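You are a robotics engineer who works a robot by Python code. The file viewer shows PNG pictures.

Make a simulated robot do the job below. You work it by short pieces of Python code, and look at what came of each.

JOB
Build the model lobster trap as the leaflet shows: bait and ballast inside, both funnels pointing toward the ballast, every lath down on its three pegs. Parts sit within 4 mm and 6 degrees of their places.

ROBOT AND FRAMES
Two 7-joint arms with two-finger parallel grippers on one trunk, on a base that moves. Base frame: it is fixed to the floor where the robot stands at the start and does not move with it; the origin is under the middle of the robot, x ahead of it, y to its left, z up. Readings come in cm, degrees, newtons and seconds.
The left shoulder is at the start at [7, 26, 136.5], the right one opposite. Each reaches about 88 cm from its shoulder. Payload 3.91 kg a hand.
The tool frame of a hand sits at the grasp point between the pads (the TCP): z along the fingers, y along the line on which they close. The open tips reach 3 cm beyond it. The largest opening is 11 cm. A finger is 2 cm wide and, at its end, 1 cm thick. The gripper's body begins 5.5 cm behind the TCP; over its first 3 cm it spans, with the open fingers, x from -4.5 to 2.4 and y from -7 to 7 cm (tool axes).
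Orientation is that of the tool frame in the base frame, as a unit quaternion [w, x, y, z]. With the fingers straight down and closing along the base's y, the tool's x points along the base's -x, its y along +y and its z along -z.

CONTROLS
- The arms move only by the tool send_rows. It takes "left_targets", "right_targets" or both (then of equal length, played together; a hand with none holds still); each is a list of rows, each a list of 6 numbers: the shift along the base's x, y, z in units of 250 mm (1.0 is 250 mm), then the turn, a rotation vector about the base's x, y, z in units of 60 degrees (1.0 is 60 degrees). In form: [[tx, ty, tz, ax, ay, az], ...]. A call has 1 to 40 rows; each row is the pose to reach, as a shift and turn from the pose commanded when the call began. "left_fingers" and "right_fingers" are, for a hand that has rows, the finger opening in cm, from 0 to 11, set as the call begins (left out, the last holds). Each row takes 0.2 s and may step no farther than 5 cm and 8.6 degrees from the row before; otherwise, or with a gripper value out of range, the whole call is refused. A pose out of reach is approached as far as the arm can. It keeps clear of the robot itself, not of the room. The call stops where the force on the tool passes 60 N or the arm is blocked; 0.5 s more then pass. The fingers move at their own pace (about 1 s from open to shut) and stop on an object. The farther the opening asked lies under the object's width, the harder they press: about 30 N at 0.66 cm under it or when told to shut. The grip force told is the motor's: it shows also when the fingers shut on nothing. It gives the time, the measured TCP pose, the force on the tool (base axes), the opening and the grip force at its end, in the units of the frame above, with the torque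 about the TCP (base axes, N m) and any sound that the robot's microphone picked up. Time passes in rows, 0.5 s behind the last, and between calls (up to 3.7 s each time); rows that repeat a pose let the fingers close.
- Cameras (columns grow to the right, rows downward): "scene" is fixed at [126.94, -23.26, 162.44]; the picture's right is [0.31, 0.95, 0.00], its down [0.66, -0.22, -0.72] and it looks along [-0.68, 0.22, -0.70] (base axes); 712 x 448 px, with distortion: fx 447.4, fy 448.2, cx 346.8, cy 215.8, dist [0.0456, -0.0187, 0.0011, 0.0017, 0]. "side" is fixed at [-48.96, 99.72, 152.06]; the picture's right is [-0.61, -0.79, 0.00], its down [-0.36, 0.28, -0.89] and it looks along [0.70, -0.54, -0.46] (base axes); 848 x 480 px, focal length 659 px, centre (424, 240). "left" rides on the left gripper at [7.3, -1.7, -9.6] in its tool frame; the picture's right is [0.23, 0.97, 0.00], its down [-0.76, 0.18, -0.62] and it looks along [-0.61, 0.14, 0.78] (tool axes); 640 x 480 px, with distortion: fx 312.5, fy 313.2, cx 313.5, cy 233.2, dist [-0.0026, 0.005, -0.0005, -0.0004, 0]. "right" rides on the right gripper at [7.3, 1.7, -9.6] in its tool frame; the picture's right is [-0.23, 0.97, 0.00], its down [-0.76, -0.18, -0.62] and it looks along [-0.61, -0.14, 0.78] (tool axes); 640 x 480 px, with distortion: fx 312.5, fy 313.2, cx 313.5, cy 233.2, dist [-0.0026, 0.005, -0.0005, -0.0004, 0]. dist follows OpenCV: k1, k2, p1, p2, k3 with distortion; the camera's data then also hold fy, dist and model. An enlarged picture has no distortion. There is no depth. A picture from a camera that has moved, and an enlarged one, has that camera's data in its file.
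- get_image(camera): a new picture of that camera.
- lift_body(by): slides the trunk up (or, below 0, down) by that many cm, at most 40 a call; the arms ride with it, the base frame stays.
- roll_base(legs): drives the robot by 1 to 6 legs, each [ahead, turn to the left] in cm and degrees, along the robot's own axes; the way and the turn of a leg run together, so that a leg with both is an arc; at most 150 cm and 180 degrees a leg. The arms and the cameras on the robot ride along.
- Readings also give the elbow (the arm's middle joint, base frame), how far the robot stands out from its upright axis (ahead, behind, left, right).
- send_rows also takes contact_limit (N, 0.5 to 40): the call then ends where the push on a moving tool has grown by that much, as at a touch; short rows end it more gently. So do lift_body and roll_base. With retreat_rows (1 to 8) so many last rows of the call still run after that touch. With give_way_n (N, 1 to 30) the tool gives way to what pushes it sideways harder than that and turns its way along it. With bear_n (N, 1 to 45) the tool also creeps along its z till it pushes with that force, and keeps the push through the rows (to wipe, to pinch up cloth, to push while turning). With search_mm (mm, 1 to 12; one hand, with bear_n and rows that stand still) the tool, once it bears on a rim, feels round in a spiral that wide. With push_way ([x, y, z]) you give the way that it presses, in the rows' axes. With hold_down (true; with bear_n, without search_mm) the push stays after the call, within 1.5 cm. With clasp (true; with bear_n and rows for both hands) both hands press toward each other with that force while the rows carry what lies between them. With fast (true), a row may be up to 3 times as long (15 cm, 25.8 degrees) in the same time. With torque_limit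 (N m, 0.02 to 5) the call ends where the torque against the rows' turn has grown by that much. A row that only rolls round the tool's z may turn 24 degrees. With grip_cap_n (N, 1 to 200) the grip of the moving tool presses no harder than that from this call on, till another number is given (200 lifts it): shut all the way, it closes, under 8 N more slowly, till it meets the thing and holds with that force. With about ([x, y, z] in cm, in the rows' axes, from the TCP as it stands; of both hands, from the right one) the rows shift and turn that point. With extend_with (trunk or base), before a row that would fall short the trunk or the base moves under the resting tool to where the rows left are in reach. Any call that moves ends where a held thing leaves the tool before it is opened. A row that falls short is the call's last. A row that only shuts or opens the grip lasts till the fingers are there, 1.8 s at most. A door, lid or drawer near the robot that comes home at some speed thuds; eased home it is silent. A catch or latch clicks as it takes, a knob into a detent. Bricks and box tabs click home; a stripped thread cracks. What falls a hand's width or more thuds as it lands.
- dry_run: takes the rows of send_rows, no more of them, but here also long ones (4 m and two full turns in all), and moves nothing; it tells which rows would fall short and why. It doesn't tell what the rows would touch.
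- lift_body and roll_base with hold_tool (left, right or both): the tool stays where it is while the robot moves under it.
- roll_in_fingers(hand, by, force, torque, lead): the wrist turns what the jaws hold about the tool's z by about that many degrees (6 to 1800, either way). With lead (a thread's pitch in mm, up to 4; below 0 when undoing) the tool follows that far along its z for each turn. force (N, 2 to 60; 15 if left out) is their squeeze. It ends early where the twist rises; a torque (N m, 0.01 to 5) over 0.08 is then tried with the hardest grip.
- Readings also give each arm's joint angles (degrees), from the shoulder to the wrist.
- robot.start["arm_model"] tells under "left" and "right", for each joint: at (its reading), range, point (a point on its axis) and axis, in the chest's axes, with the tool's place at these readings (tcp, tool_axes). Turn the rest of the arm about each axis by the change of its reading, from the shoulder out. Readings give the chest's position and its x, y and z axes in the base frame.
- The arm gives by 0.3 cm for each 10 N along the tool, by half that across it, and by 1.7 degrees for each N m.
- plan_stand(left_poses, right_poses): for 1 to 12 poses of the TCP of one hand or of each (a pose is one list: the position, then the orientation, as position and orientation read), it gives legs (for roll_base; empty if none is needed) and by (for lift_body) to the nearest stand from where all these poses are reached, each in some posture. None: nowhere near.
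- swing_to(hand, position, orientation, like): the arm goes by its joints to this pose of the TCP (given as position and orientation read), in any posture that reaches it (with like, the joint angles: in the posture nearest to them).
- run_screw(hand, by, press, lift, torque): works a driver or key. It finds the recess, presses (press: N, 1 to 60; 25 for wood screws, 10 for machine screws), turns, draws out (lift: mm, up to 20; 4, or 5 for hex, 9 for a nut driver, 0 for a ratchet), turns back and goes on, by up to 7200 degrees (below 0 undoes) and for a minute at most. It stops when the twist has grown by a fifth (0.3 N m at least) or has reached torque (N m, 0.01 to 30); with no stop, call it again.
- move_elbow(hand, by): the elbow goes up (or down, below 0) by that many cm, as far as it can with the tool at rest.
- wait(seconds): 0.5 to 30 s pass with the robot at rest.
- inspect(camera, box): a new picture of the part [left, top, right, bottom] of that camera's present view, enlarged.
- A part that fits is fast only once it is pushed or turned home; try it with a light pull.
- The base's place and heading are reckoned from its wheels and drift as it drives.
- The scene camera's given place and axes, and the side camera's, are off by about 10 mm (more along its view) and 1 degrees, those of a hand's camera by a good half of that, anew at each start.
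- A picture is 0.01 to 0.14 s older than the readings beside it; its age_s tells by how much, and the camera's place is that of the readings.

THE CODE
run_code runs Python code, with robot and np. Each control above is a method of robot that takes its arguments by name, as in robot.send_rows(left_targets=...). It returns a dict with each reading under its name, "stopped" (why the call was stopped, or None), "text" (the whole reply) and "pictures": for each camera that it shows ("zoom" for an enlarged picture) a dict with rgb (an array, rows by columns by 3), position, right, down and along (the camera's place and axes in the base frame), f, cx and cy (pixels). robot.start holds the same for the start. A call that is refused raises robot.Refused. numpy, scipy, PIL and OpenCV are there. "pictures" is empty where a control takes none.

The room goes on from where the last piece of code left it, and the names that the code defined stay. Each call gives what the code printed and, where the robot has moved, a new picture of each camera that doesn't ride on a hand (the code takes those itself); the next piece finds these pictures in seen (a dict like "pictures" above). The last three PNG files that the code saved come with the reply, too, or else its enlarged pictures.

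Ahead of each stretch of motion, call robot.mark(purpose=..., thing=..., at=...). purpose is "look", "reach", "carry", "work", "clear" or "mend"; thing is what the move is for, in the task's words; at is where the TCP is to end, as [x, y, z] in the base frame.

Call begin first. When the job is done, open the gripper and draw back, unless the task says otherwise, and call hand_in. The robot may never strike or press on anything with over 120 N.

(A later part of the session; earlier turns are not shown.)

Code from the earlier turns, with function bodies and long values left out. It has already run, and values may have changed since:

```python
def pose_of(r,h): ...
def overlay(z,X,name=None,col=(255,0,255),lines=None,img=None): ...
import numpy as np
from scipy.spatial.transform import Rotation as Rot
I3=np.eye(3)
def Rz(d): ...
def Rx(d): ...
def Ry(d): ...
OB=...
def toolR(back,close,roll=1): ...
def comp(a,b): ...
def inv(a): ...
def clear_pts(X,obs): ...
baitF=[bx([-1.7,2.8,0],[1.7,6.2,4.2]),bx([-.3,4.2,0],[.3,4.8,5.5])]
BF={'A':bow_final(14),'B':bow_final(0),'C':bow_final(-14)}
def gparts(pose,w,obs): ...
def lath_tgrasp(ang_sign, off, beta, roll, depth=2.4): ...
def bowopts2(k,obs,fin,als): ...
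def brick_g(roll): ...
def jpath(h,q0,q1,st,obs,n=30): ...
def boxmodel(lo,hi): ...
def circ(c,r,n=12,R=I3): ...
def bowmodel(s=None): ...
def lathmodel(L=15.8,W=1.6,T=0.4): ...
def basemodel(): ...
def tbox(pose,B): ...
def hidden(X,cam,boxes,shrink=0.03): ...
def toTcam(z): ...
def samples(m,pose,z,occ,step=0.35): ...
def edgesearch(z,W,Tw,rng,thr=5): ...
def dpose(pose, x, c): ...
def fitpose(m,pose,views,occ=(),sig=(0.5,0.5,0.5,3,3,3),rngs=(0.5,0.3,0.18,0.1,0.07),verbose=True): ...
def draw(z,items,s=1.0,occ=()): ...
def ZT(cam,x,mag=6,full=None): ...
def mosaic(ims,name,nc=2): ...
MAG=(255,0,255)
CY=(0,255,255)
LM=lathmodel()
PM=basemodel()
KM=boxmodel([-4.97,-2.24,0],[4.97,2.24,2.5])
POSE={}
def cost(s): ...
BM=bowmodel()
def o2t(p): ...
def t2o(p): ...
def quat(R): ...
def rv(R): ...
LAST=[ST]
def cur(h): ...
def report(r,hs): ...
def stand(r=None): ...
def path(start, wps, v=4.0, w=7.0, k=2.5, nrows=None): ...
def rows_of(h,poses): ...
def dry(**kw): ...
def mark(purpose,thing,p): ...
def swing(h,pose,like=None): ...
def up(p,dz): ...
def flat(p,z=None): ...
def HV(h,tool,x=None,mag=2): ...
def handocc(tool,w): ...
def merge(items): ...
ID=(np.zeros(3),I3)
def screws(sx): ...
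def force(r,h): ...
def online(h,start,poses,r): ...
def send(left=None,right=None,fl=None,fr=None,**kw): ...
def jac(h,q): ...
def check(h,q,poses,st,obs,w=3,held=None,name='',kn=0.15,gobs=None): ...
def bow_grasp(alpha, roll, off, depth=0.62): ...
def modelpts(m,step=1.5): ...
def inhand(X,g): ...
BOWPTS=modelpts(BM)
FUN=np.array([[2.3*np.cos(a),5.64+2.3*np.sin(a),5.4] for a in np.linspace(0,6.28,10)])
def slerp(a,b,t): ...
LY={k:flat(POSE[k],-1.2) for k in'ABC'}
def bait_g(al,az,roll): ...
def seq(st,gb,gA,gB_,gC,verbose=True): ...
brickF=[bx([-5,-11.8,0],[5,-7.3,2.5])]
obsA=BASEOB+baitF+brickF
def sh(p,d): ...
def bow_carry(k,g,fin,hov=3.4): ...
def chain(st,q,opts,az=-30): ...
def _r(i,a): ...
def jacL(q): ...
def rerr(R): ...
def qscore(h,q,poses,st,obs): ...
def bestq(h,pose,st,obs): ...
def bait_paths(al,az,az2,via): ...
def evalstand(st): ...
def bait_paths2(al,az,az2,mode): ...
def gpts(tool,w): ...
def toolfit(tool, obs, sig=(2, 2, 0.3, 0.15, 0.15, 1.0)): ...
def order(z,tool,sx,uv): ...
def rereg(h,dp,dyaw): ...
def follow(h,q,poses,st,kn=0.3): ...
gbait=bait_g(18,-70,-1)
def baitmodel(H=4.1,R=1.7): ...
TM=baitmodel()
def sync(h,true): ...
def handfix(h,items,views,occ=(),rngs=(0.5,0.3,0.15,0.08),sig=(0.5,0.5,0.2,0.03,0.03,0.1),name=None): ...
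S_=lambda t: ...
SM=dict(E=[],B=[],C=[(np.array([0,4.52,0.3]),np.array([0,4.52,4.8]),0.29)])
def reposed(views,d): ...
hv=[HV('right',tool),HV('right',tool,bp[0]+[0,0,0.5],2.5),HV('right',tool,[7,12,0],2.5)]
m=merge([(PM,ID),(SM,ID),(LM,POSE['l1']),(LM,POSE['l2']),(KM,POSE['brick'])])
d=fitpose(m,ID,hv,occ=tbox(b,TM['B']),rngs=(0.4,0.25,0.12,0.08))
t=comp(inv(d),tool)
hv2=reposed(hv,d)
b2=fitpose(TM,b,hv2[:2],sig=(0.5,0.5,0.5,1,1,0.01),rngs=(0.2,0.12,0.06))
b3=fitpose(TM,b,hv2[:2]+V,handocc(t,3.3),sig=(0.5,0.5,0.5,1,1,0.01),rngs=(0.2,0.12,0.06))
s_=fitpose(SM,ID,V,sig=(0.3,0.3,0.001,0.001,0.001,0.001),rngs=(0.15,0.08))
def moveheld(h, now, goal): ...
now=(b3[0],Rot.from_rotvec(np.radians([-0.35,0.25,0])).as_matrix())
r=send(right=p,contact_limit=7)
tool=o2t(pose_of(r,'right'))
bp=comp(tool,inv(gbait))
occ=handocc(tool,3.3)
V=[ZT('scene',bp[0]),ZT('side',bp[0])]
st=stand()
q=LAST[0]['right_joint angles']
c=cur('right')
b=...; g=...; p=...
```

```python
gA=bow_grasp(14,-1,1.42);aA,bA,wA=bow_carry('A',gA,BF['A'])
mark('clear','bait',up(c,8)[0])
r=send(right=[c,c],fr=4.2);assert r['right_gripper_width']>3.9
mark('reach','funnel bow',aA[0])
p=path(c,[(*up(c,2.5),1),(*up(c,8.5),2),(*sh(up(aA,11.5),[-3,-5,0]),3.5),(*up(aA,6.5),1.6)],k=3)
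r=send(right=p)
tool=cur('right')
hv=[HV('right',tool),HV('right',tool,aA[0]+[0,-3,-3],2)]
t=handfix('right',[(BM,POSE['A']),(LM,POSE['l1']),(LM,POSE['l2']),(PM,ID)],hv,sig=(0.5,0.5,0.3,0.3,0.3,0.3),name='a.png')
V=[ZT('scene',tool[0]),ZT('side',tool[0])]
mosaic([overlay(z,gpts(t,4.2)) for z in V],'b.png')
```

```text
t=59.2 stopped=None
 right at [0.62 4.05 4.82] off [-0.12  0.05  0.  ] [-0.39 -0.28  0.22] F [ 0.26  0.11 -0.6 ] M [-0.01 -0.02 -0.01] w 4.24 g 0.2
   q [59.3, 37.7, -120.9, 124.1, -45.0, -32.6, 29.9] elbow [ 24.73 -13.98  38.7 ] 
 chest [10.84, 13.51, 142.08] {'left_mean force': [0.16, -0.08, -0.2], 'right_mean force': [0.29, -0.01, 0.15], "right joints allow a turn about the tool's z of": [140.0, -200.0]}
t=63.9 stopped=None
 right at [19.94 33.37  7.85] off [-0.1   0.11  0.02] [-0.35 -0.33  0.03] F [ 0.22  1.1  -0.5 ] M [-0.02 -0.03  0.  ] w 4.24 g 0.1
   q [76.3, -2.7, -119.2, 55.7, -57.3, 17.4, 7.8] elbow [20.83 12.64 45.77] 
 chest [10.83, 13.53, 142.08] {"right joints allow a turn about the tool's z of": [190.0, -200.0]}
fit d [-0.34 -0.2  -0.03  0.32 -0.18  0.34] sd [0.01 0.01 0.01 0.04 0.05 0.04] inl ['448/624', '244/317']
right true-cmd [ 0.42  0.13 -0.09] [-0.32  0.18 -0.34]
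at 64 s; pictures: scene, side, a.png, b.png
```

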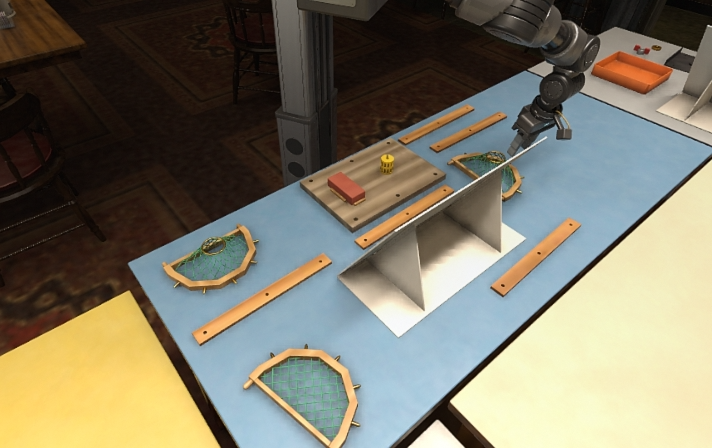

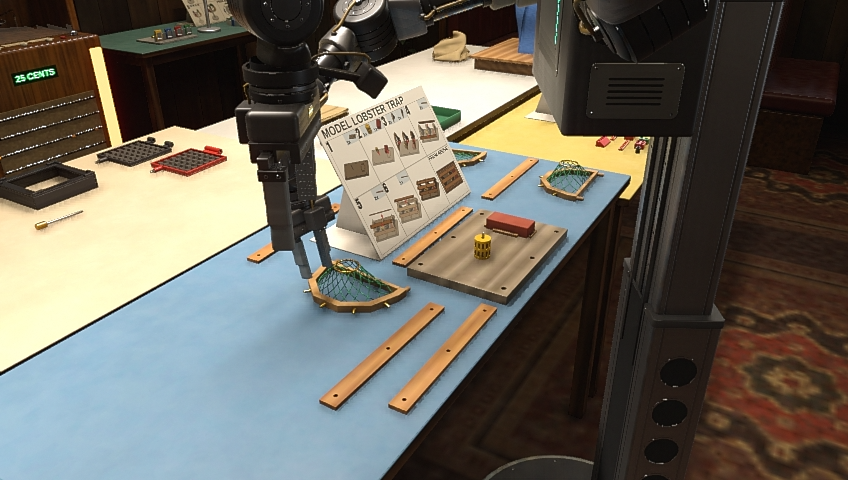

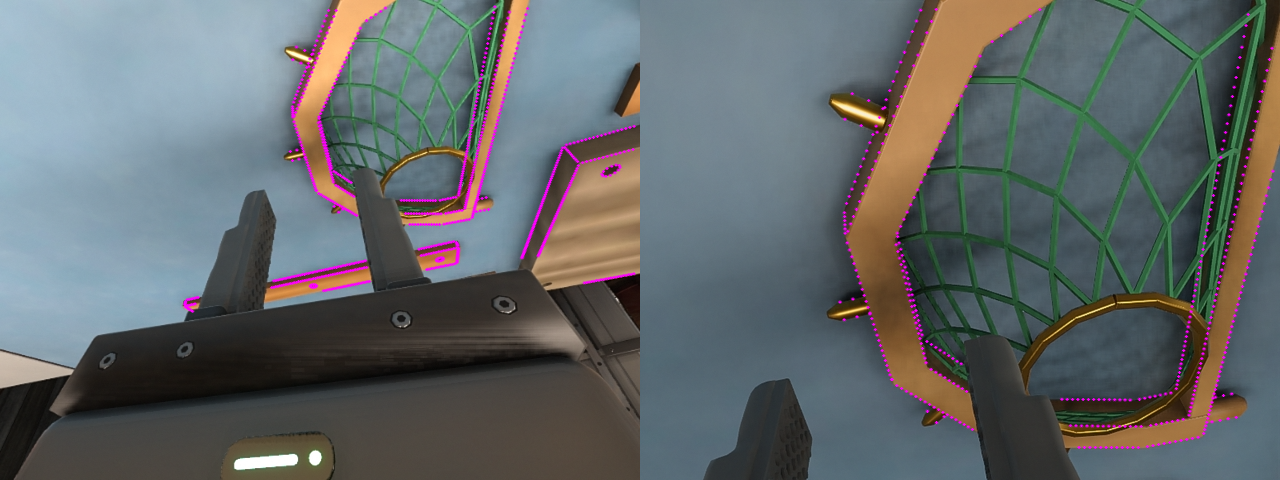

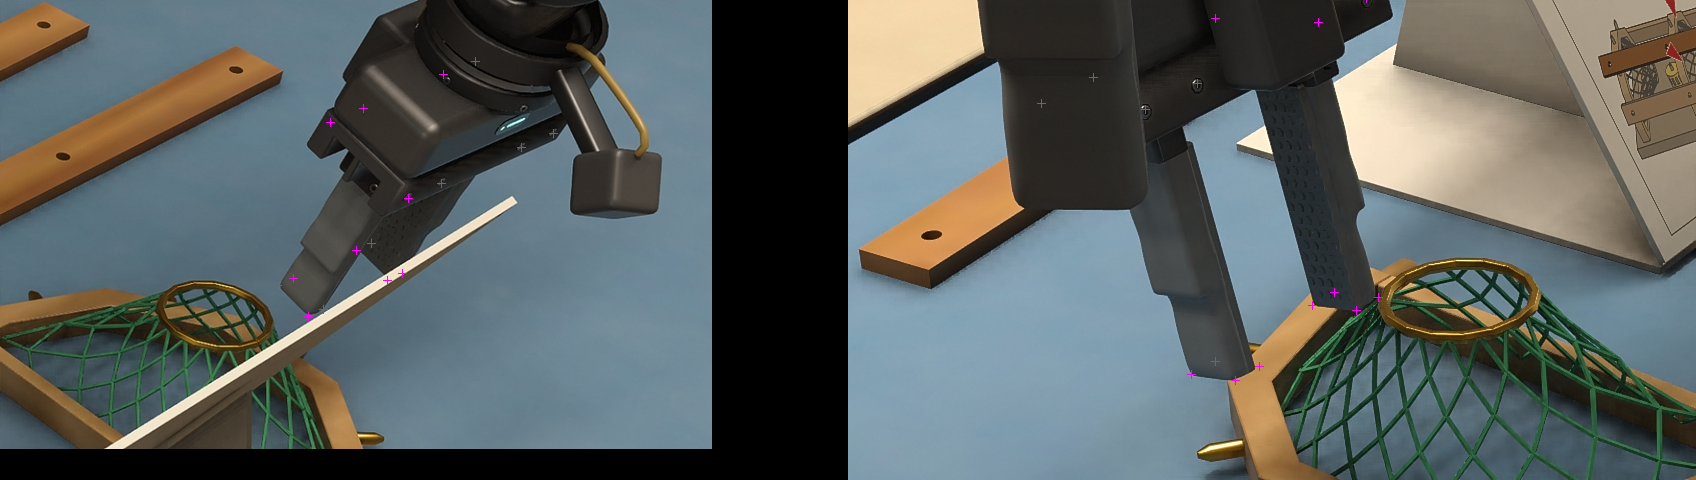

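```python
rereg('right',[0,0,0],-0.4)
sync('right',(t[0],Rx(-0.3)@cur('right')[1]))
r=send(right=path(cur('right'),[(*up(aA,5),0.6),(*up(aA,2),0.5),(*aA,0.25)],k=1.5),fr=2.4,contact_limit=3.5)
tool=cur('right')
hv=[HV('right',tool),HV('right',tool,aA[0]+[0,0,-2],2.5)]
V=[ZT('side',tool[0]-[0,0,1])]
mosaic([draw(z,[(BM,POSE['A'],MAG)]) for z in hv]+[overlay(z,gpts(tool,2.4)) for z in V],'a.png')
```

```text
t=66.2 stopped=stopped in row 9 (right hand): the force on the tool changed by as much as was asked; the commanded pose now lies on the row's line, as far along as the tool got
 right at [19.62 33.21  4.79] off [-0.42 -0.05  0.  ] [-0.47 -0.07  0.1 ] F [-0.21  0.3  -0.2 ] M [0.01 0.01 0.04] w 2.4 g 0.0
   q [72.7, -4.9, -121.3, 49.9, -55.3, 18.3, 5.2] elbow [19.45 13.6  43.5 ] 
 chest [10.85, 13.52, 142.08] {"right joints allow a turn about the tool's z of": [200.0, -200.0], 'stopped in row 9 (right hand)': "the force on the tool changed by as much as was asked; the commanded pose now lies on the row's line, as far along as the tool got"}
at 66 s; pictures: scene, side, a.png
```

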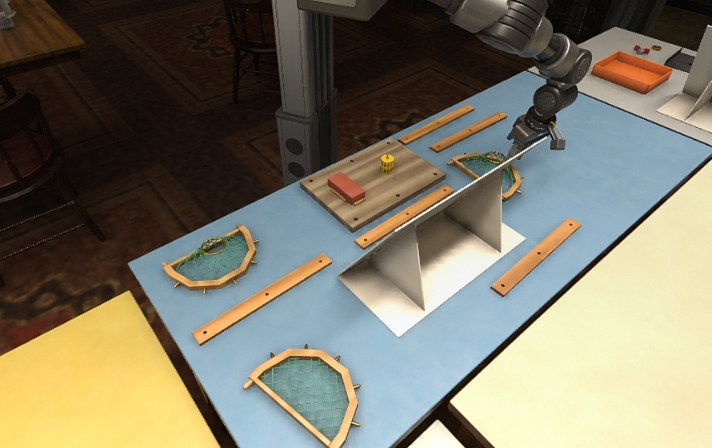

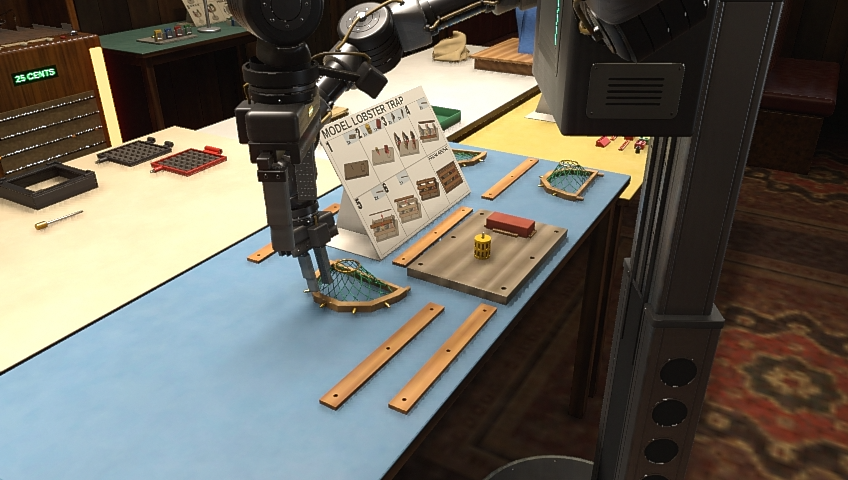

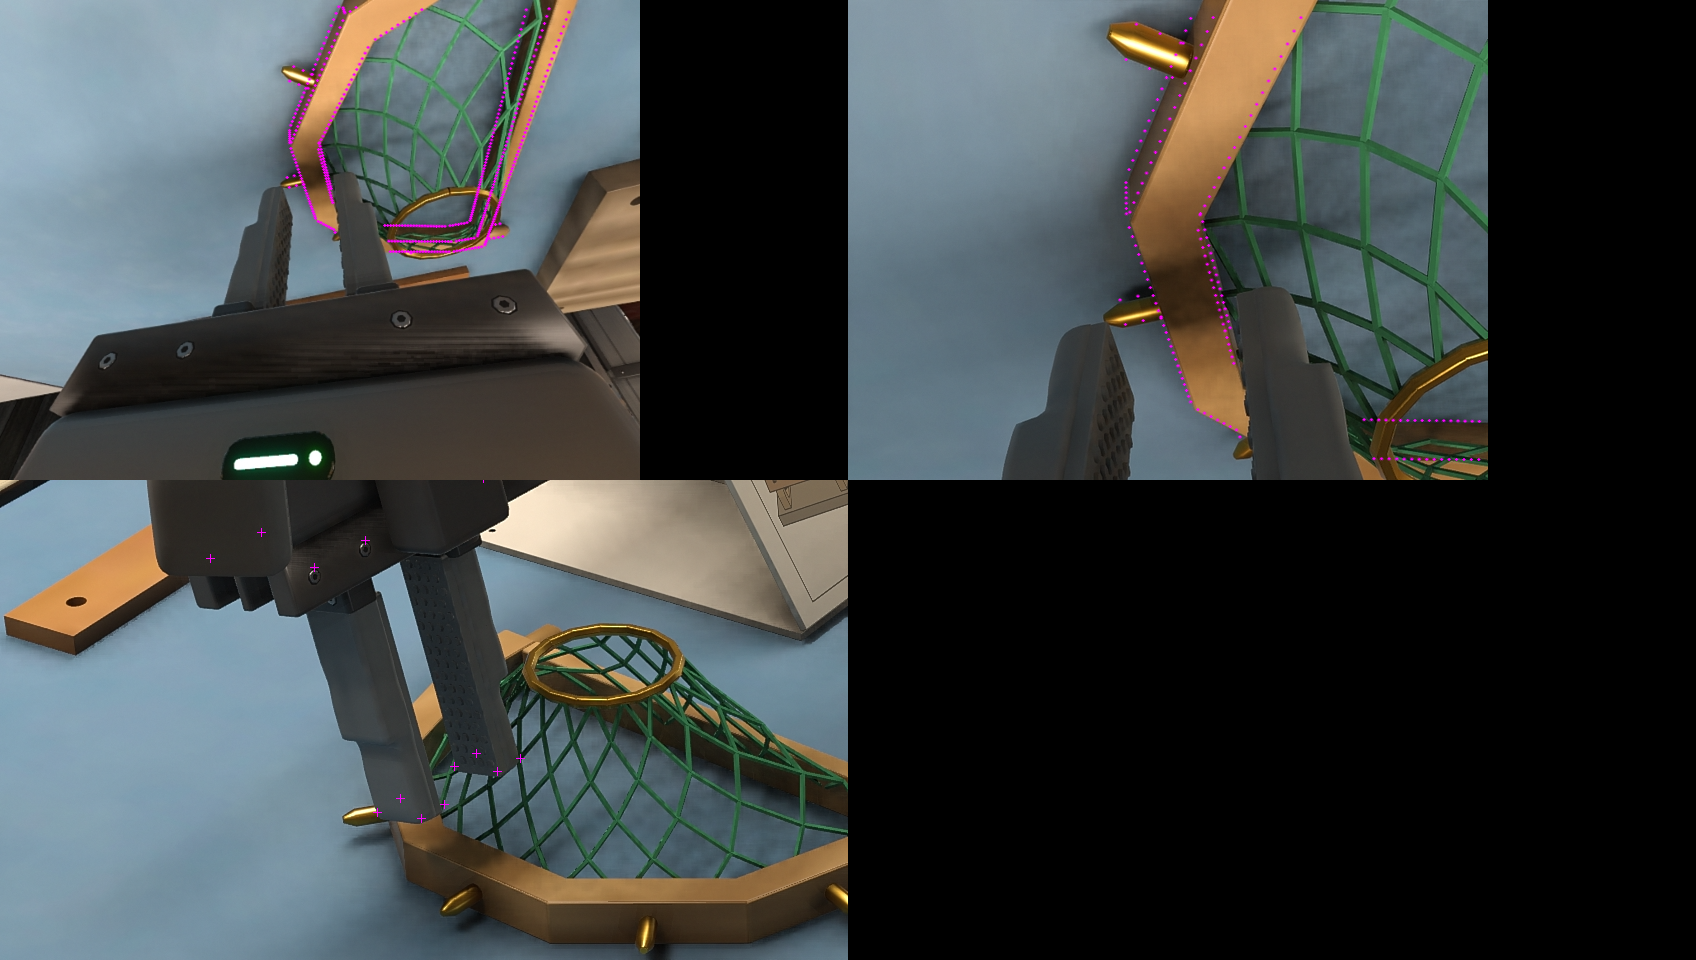

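```python
V=[ZT('scene',POSE['A'][0]+[0,5,0],5),ZT('side',POSE['A'][0]+[0,5,0],6)]
occ=[OB['leaf'],OB['rib2']]+handocc(tool,2.4)
POSE['A']=fitpose(BM,POSE['A'],V,occ,sig=(0.5,0.5,0.02,0.05,0.05,3),rngs=(0.3,0.15,0.08));LY['A']=flat(POSE['A'],-1.2);print(POSE['A'][0],rv(POSE['A'][1]))
t=handfix('right',[(BM,POSE['A']),(LM,POSE['l2']),(PM,ID)],hv,sig=(0.5,0.5,0.3,0.3,0.3,0.3),name='a.png')
def peg_grasp(alpha=0,beta=0,roll=1,gap=0.08,clr=0.1):
    # bow local: x across, y up along the top peg, z normal.  roll=1: camera on the peg's side
    Rl=Ry(beta)@Rx(-alpha);back=Rl@[0,0,1.];R=Rl@toolR([0,0,1.],np.array([1.,0,0]),roll)
    if R[1,0]*roll<0: R=R@Rz(180)
    C=np.array([[x,y,3] for x in(-1,1) for y in(-1.3,1.3)])@R.T
    p=np.array([0,11.99+gap-C[:,1].min(),-0.75+clr-C[:,2].min()]);p[0]=p[2]*np.tan(np.radians(beta))
    return p,R
st=stand();q=LAST[0]['right_joint angles'];c=t
for al,be in((0,0),(0,6),(8,0),(8,6)):
  for roll in(1,-1):
    g=peg_grasp(al,be,roll);a,b,w=bow_carry('A',g,BF['A'])
    p=path(c,[(*sh(c,[0,1.5,0.8]),1),up(a,3),(*a,1)],k=2)
    q1=check('right',q,p,st,obsA,2,name=f'{al} {be} {roll} pick')
    check('right',q1,path(a,w+[b],k=3),st,obsA,0.6,held=inhand(BOWPTS,g),name='   carry',gobs=obsA)
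```

```text
fit d [-0.03 -0.06  0.    0.01 -0.04  0.07] sd [0.01 0.01 0.01 0.05 0.05 0.08] inl ['243/291', '353/413']
[16.8  22.15 -1.19] [-0.09  0.03 -5.43]
fit d [ 0.04  0.05  0.03  0.41 -0.11 -0.27] sd [0.01 0.01 0.01 0.08 0.06 0.05] inl ['297/433', '111/123']
right true-cmd [-0.09  0.07 -0.16] [-0.41  0.11  0.27]
0 0 1 pick rows 20 err 0.00 margin 8@14 j3 arm 14.0@19 self 7.0 grip 8.7@19 dq 6 end [  73  -13 -137   52  -46   10  -69]
   carry rows 23 err 0.00 margin 10@0 j2 arm 5.6@22 self 7.1 grip 3.1@22 dq 18 held 0.1@20 end [  24   48 -120  110   53   20 -154]
0 0 -1 pick rows 20 err 0.00 margin 15@19 j2 arm 14.0@19 self 6.4 grip 8.7@19 dq 7 end [  61   -8 -100   42  -65  -15   84]
   carry rows 23 err 0.00 margin 11@12 j4 arm 5.6@22 self 6.5 grip 0.1@22 dq 15 held 0.1@20 end [ -3  51 -76 111  22  24  18]
0 6 1 pick rows 20 err 0.00 margin 7@14 j3 arm 14.0@19 self 7.1 grip 8.1@19 dq 6 end [  72  -12 -137   49  -43   18  -71]
   carry rows 23 err 0.00 margin 11@0 j3 arm 5.6@22 self 7.2 grip 3.1@22 dq 15 held 0.1@20 end [  29   48 -123  109   49   23 -152]
0 6 -1 pick rows 20 err 0.00 margin 14@19 j2 arm 14.0@19 self 6.2 grip 8.1@19 dq 6 end [  62   -9 -100   36  -65   -6   79]
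   carry rows 23 err 0.00 margin 13@13 j4 arm 5.6@22 self 6.4 grip 0.1@22 dq 14 held 0.1@20 end [  1  52 -76 110  16  27  19]
8 0 1 pick rows 20 err 0.00 margin 0@19 j2 arm 13.9@19 self 4.8 grip 8.4@19 dq 6 end [  67  -23 -141   30  -57   22  -79]
   carry rows 23 err 0.00 margin 1@0 j2 arm 8.4@22 self 5.0 grip 4.3@22 dq 20 held 0.1@20 end [  14   54 -101  118   34   12 -160]
8 0 -1 pick rows 20 err 1.60 margin 0@17 j2 arm 13.7@19 self 4.1 grip 8.1@19 dq 11 end [  63  -23 -133   20  -63   18   90]
   carry rows 23 err 0.01 margin 0@0 j2 arm 8.4@22 self 4.4 grip 1.8@22 dq 20 held 0.1@20 end [  3  54 -84 118  24  12  17]
8 6 1 pick rows 20 err 0.25 margin 0@19 j2 arm 13.9@19 self 4.7 grip 7.8@19 dq 6 end [  66  -23 -147   25  -53   35  -79]
   carry rows 23 err 0.01 margin 0@0 j2 arm 8.5@22 self 4.8 grip 4.3@22 dq 16 held 0.1@20 end [  19   55 -103  116   29   14 -158]
8 6 -1 pick rows 20 err 1.03 margin 0@16 j2 arm 13.8@19 self 4.5 grip 7.8@19 dq 11 end [  65  -23 -147   22  -54   35   99]
   carry rows 23 err 0.20 margin 0@0 j2 arm 8.5@22 self 4.6 grip 1.8@22 dq 16 held 0.1@20 end [  17   55 -100  117   27   15   22]
at 66 s; pictures: a.png
```

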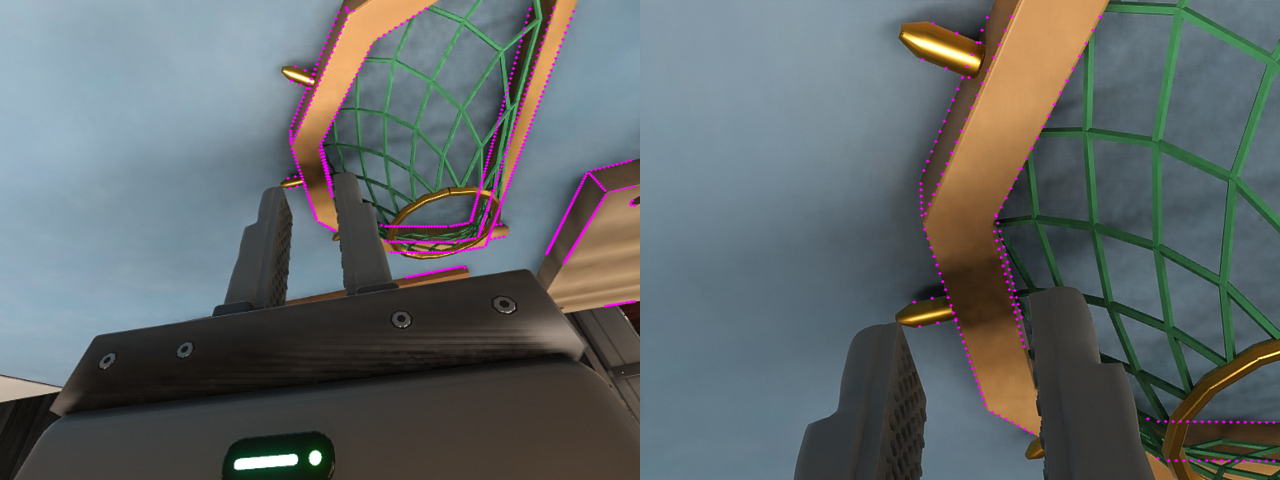

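```python
sync('right',(t[0],cur('right')[1]));c=cur('right')
gA=peg_grasp(0,0,1);aA,bA,wA=bow_carry('A',gA,BF['A'])
mark('mend','funnel bow',aA[0])
p=path(c,[(*sh(c,[0,1.2,0.6]),1),up(aA,2.8)],k=2);dry(right=p)
r=send(right=p,fr=2.0)
tool=cur('right')
hv=[HV('right',tool),HV('right',tool,aA[0]+[0,-1,-2.5],2)]
t=handfix('right',[(BM,POSE['A']),(LM,POSE['l3']),(PM,ID)],hv,sig=(0.5,0.5,0.3,0.3,0.3,0.3),name='a.png')
V=[ZT('scene',tool[0]),ZT('side',tool[0])]
mosaic([overlay(z,gpts(t,2.0)) for z in V],'b.png')
```

```text
dry: every row is in reach
t=70.1 stopped=None
 right at [17.66 34.99  4.2 ] off [-0.37 -0.17  0.25] [ 0.16 -0.04  0.08] F [ 0.33 -0.24  0.7 ] M [ 0.   -0.02  0.03] w 2.03 g 0.0
   q [74.5, -9.1, -125.4, 59.0, -54.1, 2.4, -72.2] elbow [18.15 15.95 44.25] 
 chest [11.05, 13.47, 141.91] {"right joints allow a turn about the tool's z of": [330.0, -110.0]}
fit d [-0.2   0.09 -0.24  0.2  -0.06 -0.2 ] sd [0.03 0.01 0.08 0.17 0.09 0.08] inl ['144/199', '163/192']
right true-cmd [ 0.1  -0.04  0.12] [-0.2   0.06  0.2 ]
at 70 s; pictures: scene, side, a.png, b.png
```

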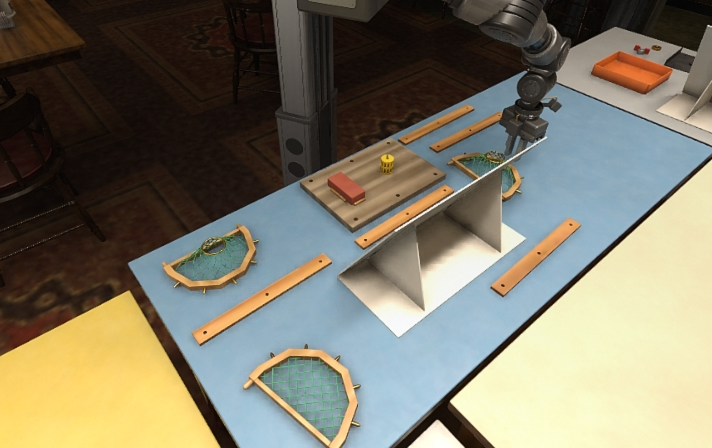

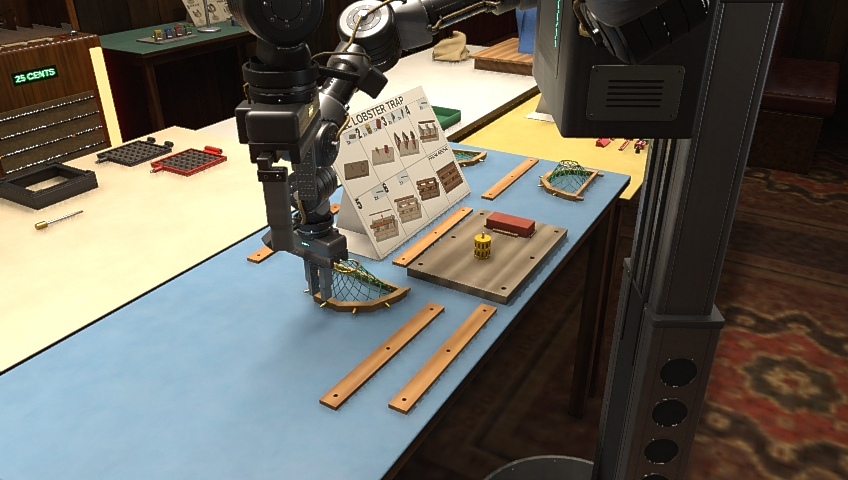

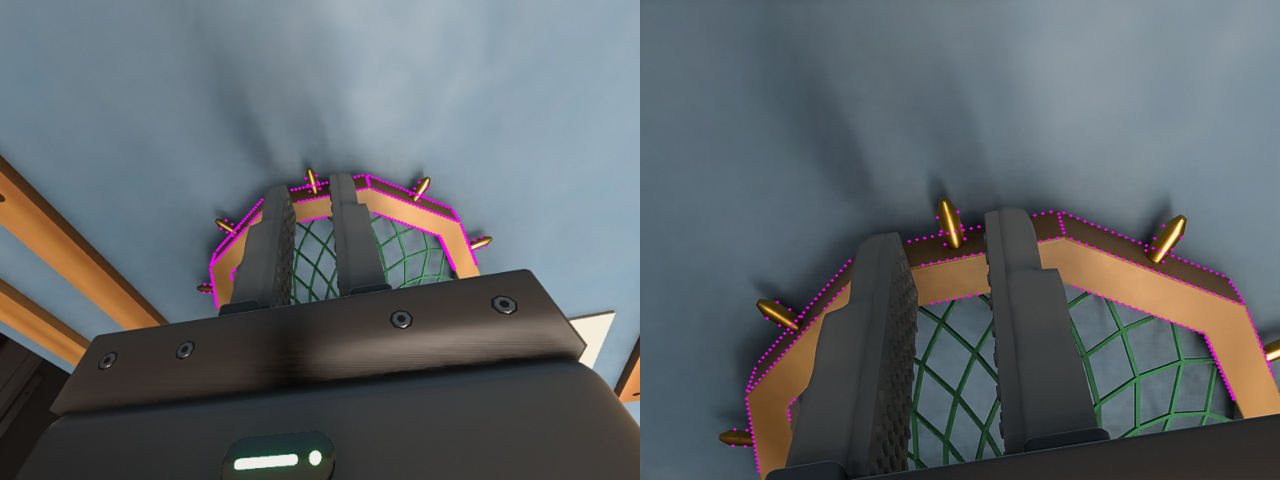

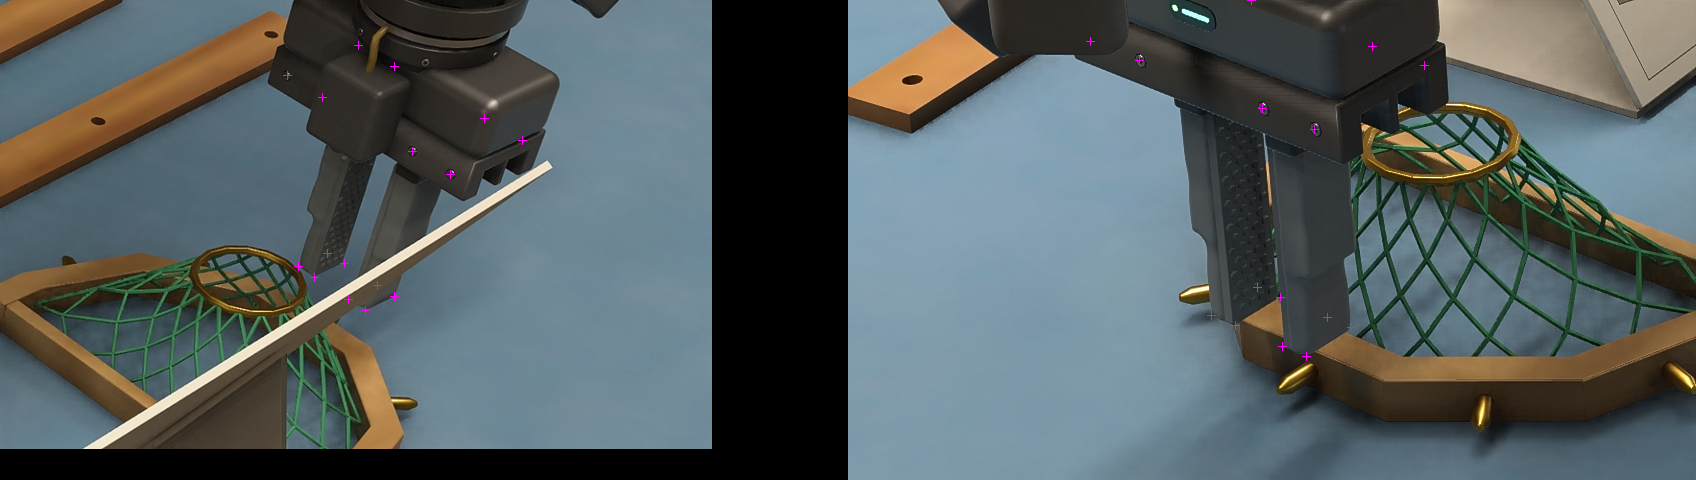

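```python
sync('right',(t[0],cur('right')[1]))
gA=peg_grasp(0,0,1,gap=0.02);aA,bA,wA=bow_carry('A',gA,BF['A']);yb=LY['A'][1][:,1]
mark('reach','funnel bow',aA[0])
r=send(right=path(cur('right'),[(*sh(aA,yb*0.3+[0,0,1.8]),0.4),(*sh(aA,yb*0.3+[0,0,0.3]),0.3),(*aA,0.15)],k=1.5),contact_limit=4)
assert not r['stopped']
tool=cur('right');hv=[HV('right',tool,aA[0]+[0,-1,-2.5],2),HV('right',tool,aA[0]+[0,0,-2.5],5)]
t=handfix('right',[(BM,POSE['A'])],hv,sig=(0.3,0.3,0.3,0.1,0.1,0.3),rngs=(0.2,0.1,0.06))
V=[ZT('side',tool[0]-[0,0,2])]
mosaic([z['rgb'] for z in hv]+[draw(V[0],[(BM,POSE['A'],MAG)],occ=handocc(t,2))],'a.png')
```

```text
t=73.0 stopped=None
 right at [17.63 35.    1.18] off [-0.39 -0.1   0.03] [ 0.16 -0.04  0.08] F [-0.78  0.74  0.9 ] M [-0.01 -0.01  0.01] w 2.03 g 0.0
   q [69.8, -10.6, -125.9, 51.7, -52.9, 2.5, -76.4] elbow [16.53 15.88 41.59] 
 chest [10.83, 13.51, 141.95] {"right joints allow a turn about the tool's z of": [340.0, -110.0]}
fit d [ 0.04  0.02  0.09  0.03 -0.02 -0.14] sd [0.02 0.03 0.05 0.22 0.18 0.12] inl ['112/121', '15/17']
right true-cmd [-0.05 -0.02 -0.1 ] [-0.03  0.02  0.14]
at 73 s; pictures: scene, side, a.png
```

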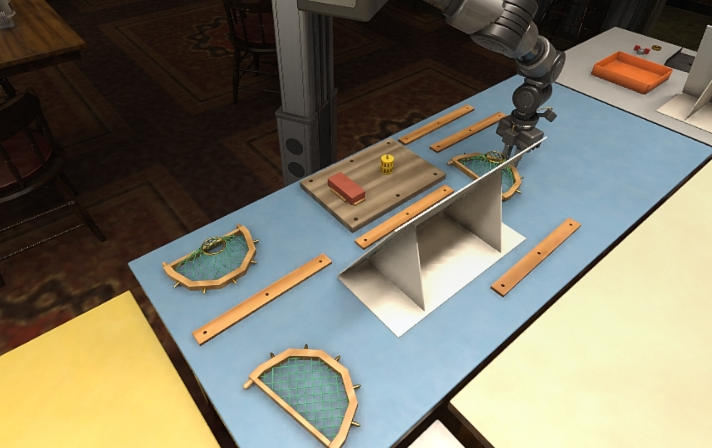

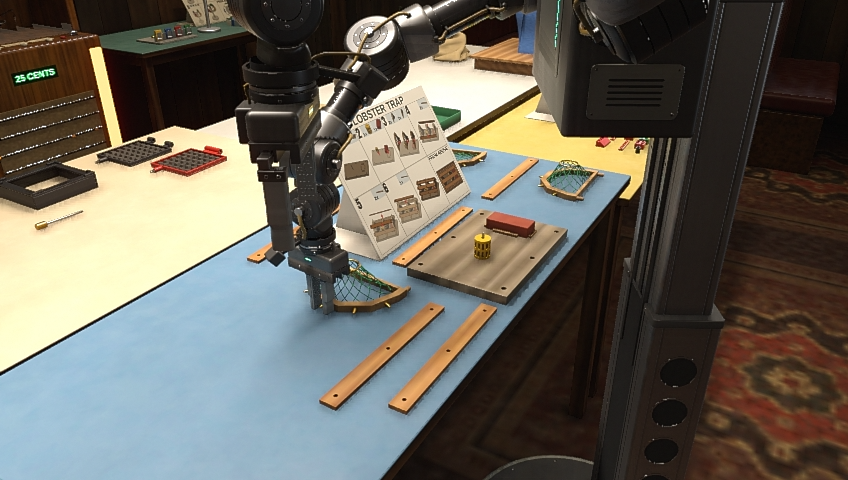

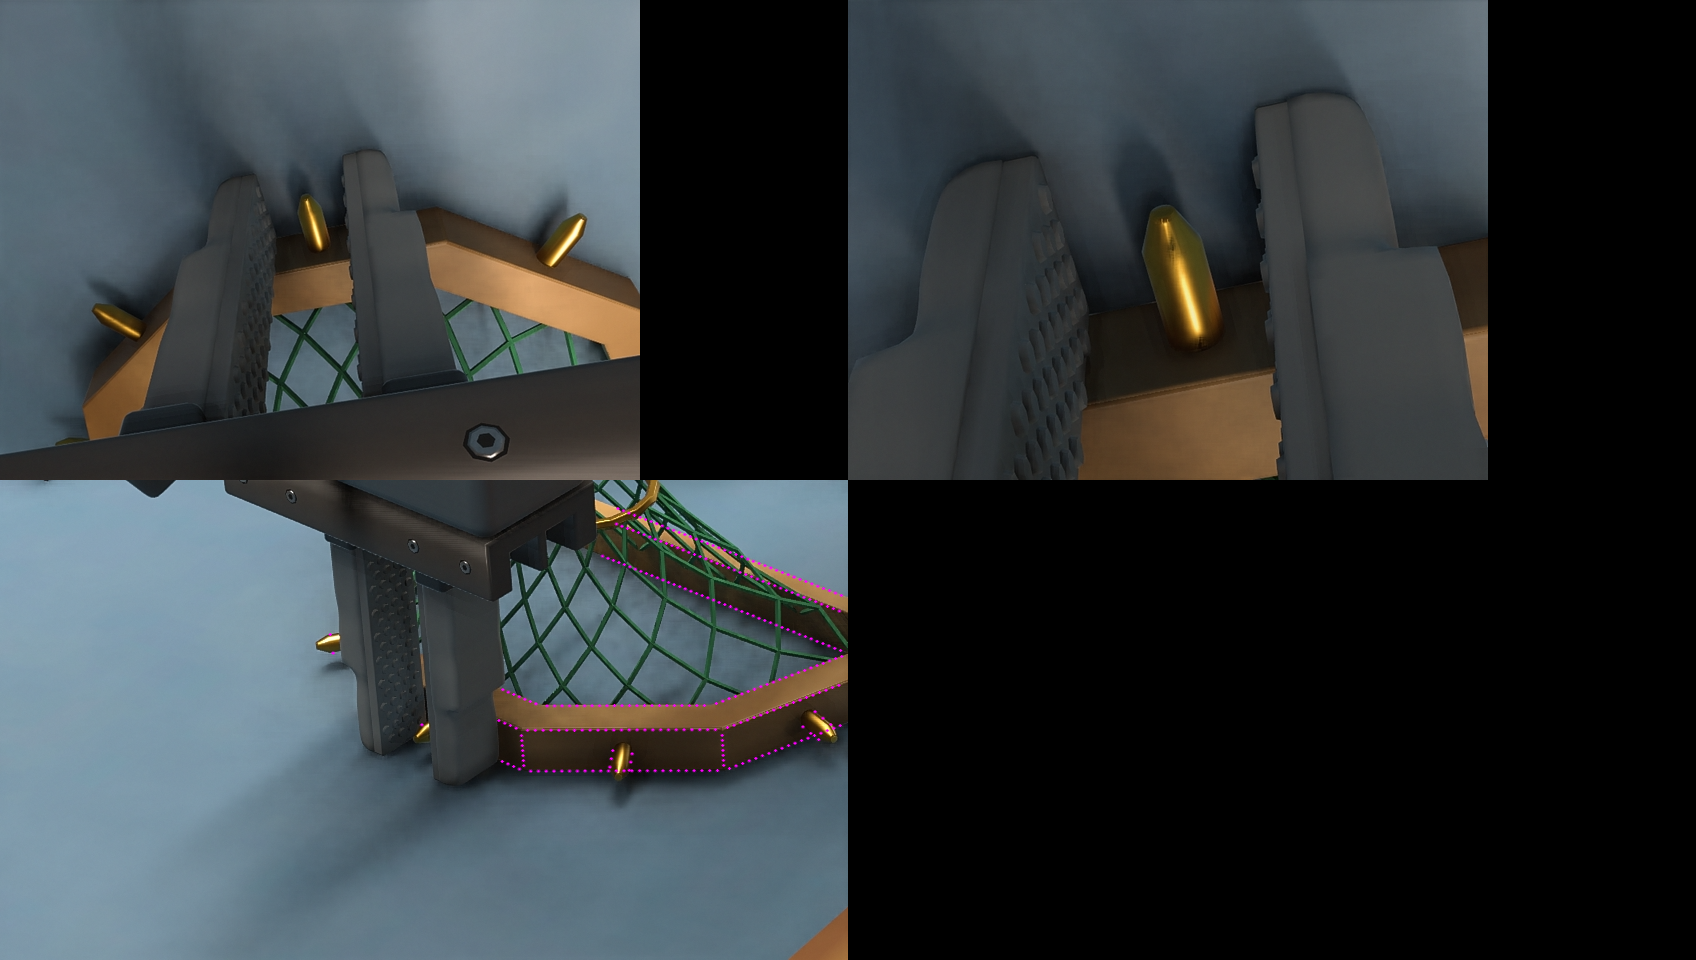

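```python
r=send(right=[aA]*2,fr=0)
assert 0.2<r['right_gripper_width']<0.8
mark('carry','funnel bow',bA[0])
a1=(aA[0]+[0,-0.5,4.5],slerp(aA[1],bA[1],0.13))
r=send(right=path(aA,[(*up(aA,0.8),0.5),(*a1,1)],k=2))
tool=cur('right');bp=comp(tool,inv(gA));occ=handocc(tool,0.6)+[OB['leaf'],OB['rib2']]
V=[ZT('scene',bp[0]+bp[1]@[0,6,0],5),ZT('side',bp[0]+bp[1]@[0,6,0],6)]
b=fitpose(BM,bp,V,occ,rngs=(0.6,0.4,0.2,0.1,0.07));print(b[0],rv(b[1]@bp[1].T))
mosaic([draw(z,[(BM,b,MAG)],occ=occ) for z in V]+[HV('right',tool,tool[0]+tool[1][:,2]*2.3,4)['rgb']],'a.png')
```

```text
t=74.4 stopped=None
 right at [17.65 35.02  1.17] off [-0.37 -0.08  0.02] [ 0.16 -0.04  0.08] F [ 1.15 -0.89  0.3 ] M [-0.02 -0.01  0.  ] w 0.49 g 30.3
   q [69.8, -10.7, -125.9, 51.5, -52.9, 2.6, -76.4] elbow [16.36 15.83 41.86] 
 chest [10.84, 13.51, 141.95] {'left_mean force': [0.35, 0.03, 0.06], 'right_mean force': [-0.13, 0.15, 0.67], "right joints allow a turn about the tool's z of": [340.0, -110.0]}
t=76.4 stopped=None
 right at [17.56 34.39  5.75] off [-0.47 -0.21  0.1 ] [ 0.24  0.11 -0.21] F [ 0.35  0.08 -0.8 ] M [ 0.07 -0.03  0.02] w 0.49 g 30.7
   q [74.2, 2.2, -118.8, 75.5, -46.2, -11.4, -73.4] elbow [21.98 10.04 44.56] 
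 chest [10.86, 13.51, 141.99] {"right joints allow a turn about the tool's z of": [320.0, -110.0]}
fit d [-0.15 -0.03 -0.02  0.18  0.06  0.05] sd [0.01 0.01 0.01 0.06 0.05 0.09] inl ['308/349', '305/347']
[16.81 22.36  0.68] [0.18 0.06 0.05]
at 76 s; pictures: scene, side, a.png
```

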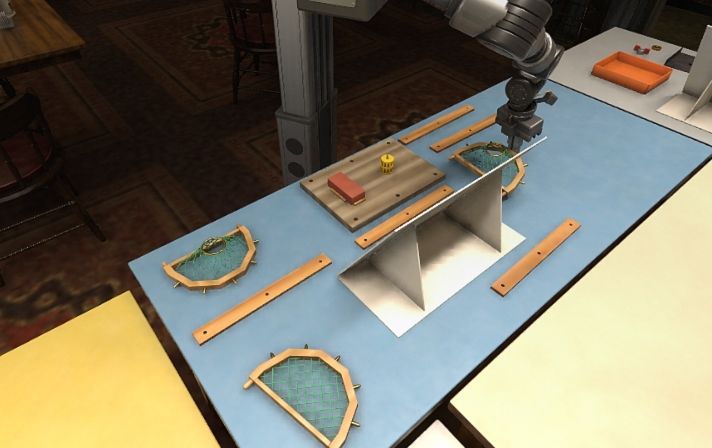

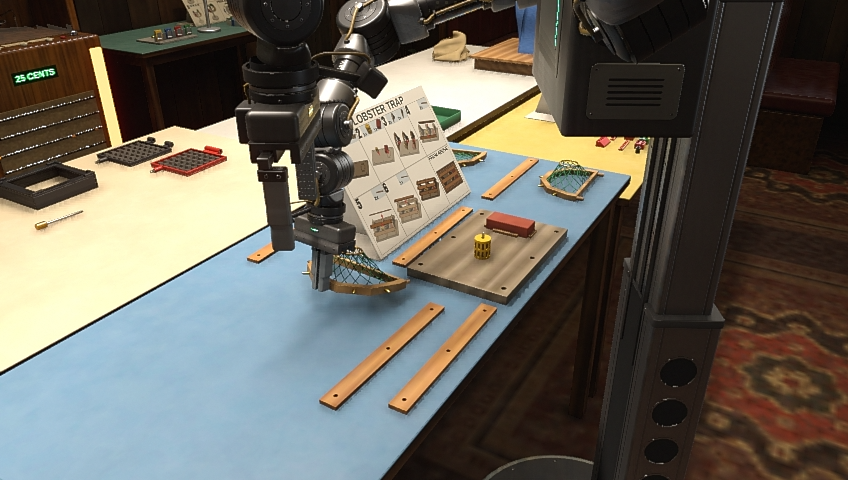

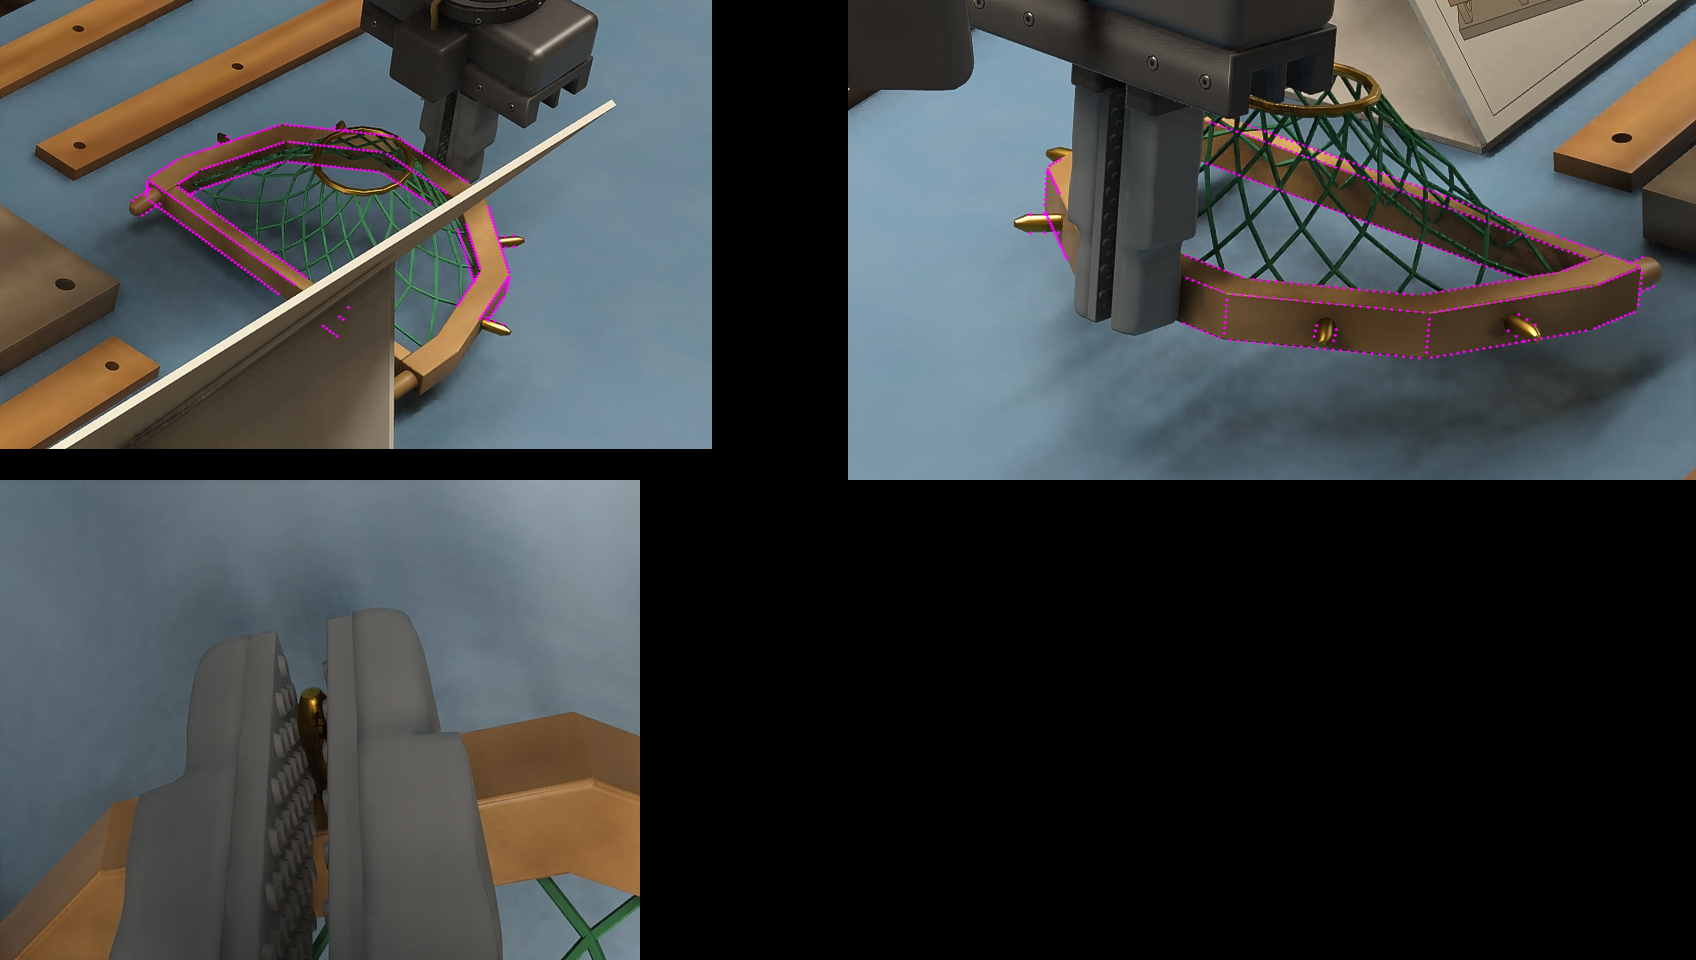

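```python
c=cur('right');st=stand();S_=lambda t:slerp(aA[1],bA[1],t)
w=[(np.array([11,27,17.]),S_(.5)),(*sh(bA,[0,1.5,6.5]),2.5),(*up(bA,2.7),1.0)]
p=path(c,w,w=6,k=3)
check('right',LAST[0]['right_joint angles'],p,st,obsA,0.6,held=inhand(np.vstack([BOWPTS,FUN]),gA),name='carry',gobs=obsA)
print(np.round([clear_pts(inhand(np.vstack([BOWPTS,FUN]),gA)@x[1].T+x[0],obsA).min() for x in p],1))
d=dry(right=p);assert 'every row' in d['text']
r=send(right=p)
def look_bow(k,g,extra=(),rngs=(0.6,0.4,0.2,0.1,0.07),bp=None,name='a.png',w=0.6):
    tool=cur('right');bp=bp or comp(tool,inv(g));occ=handocc(tool,w)+[OB['leaf']]+baitF+brickF+list(extra)
    c=bp[0]+bp[1]@[0,4.5,0];V=[ZT('scene',c,5),ZT('side',c,5)]
    b=fitpose(BM,bp,V,occ,rngs=rngs);fin=BF[k]
    feet=np.array([[-9.27,-1.8,0],[9.27,-1.8,0]])@b[1].T+b[0]
    print('bow',b[0],'tilt',rv(b[1]@fin[1].T),'feet off',feet-(np.array([[-9.27,0,0],[9.27,0,0]])+fin[0]))
    mosaic([draw(z,[(BM,b,MAG),(PM,BASEP,CY)],1.15,occ=occ) for z in V],name,1);return b,V
BASEP=ID
b,V=look_bow('A',gA)
```

```text
carry rows 21 err 0.00 margin 11@15 j7 arm 8.2@20 self 10.0 grip 5.7@20 dq 15 held 1.5@18 end [  24   51 -117  116   49   18 -158]
[2.  2.4 3.  3.7 3.5 3.3 3.5 4.  4.4 4.  3.8 3.8 3.9 4.  4.  3.7 3.  2.1 1.5 1.  0.9]
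dry: every row is in reach
t=80.8 stopped=None
 right at [-0.48 11.49 15.79] off [-0.48 -0.16  0.08] [ 0.25 -0.22  0.07] F [ 0.48 -0.41 -1.6 ] M [-0.04  0.01  0.03] w 0.49 g 30.4
   q [22.4, 50.7, -116.5, 116.4, 48.3, 18.5, -158.9] elbow [ 12.02 -28.6   31.6 ] 
 chest [10.93, 13.48, 141.95] {"right joints allow a turn about the tool's z of": [330.0, -10.0]}
fit d [-0.13 -0.08 -0.1   0.59 -0.14  0.08] sd [0.01 0.01 0.01 0.11 0.07 0.08] inl ['209/287', '362/494']
bow [-0.12 13.98  2.6 ] tilt [ 0.59 -0.14  0.08] feet off [[-0.11 -0.02  0.77]
 [-0.11  0.01  0.82]]
at 81 s; pictures: scene, side, a.png
```

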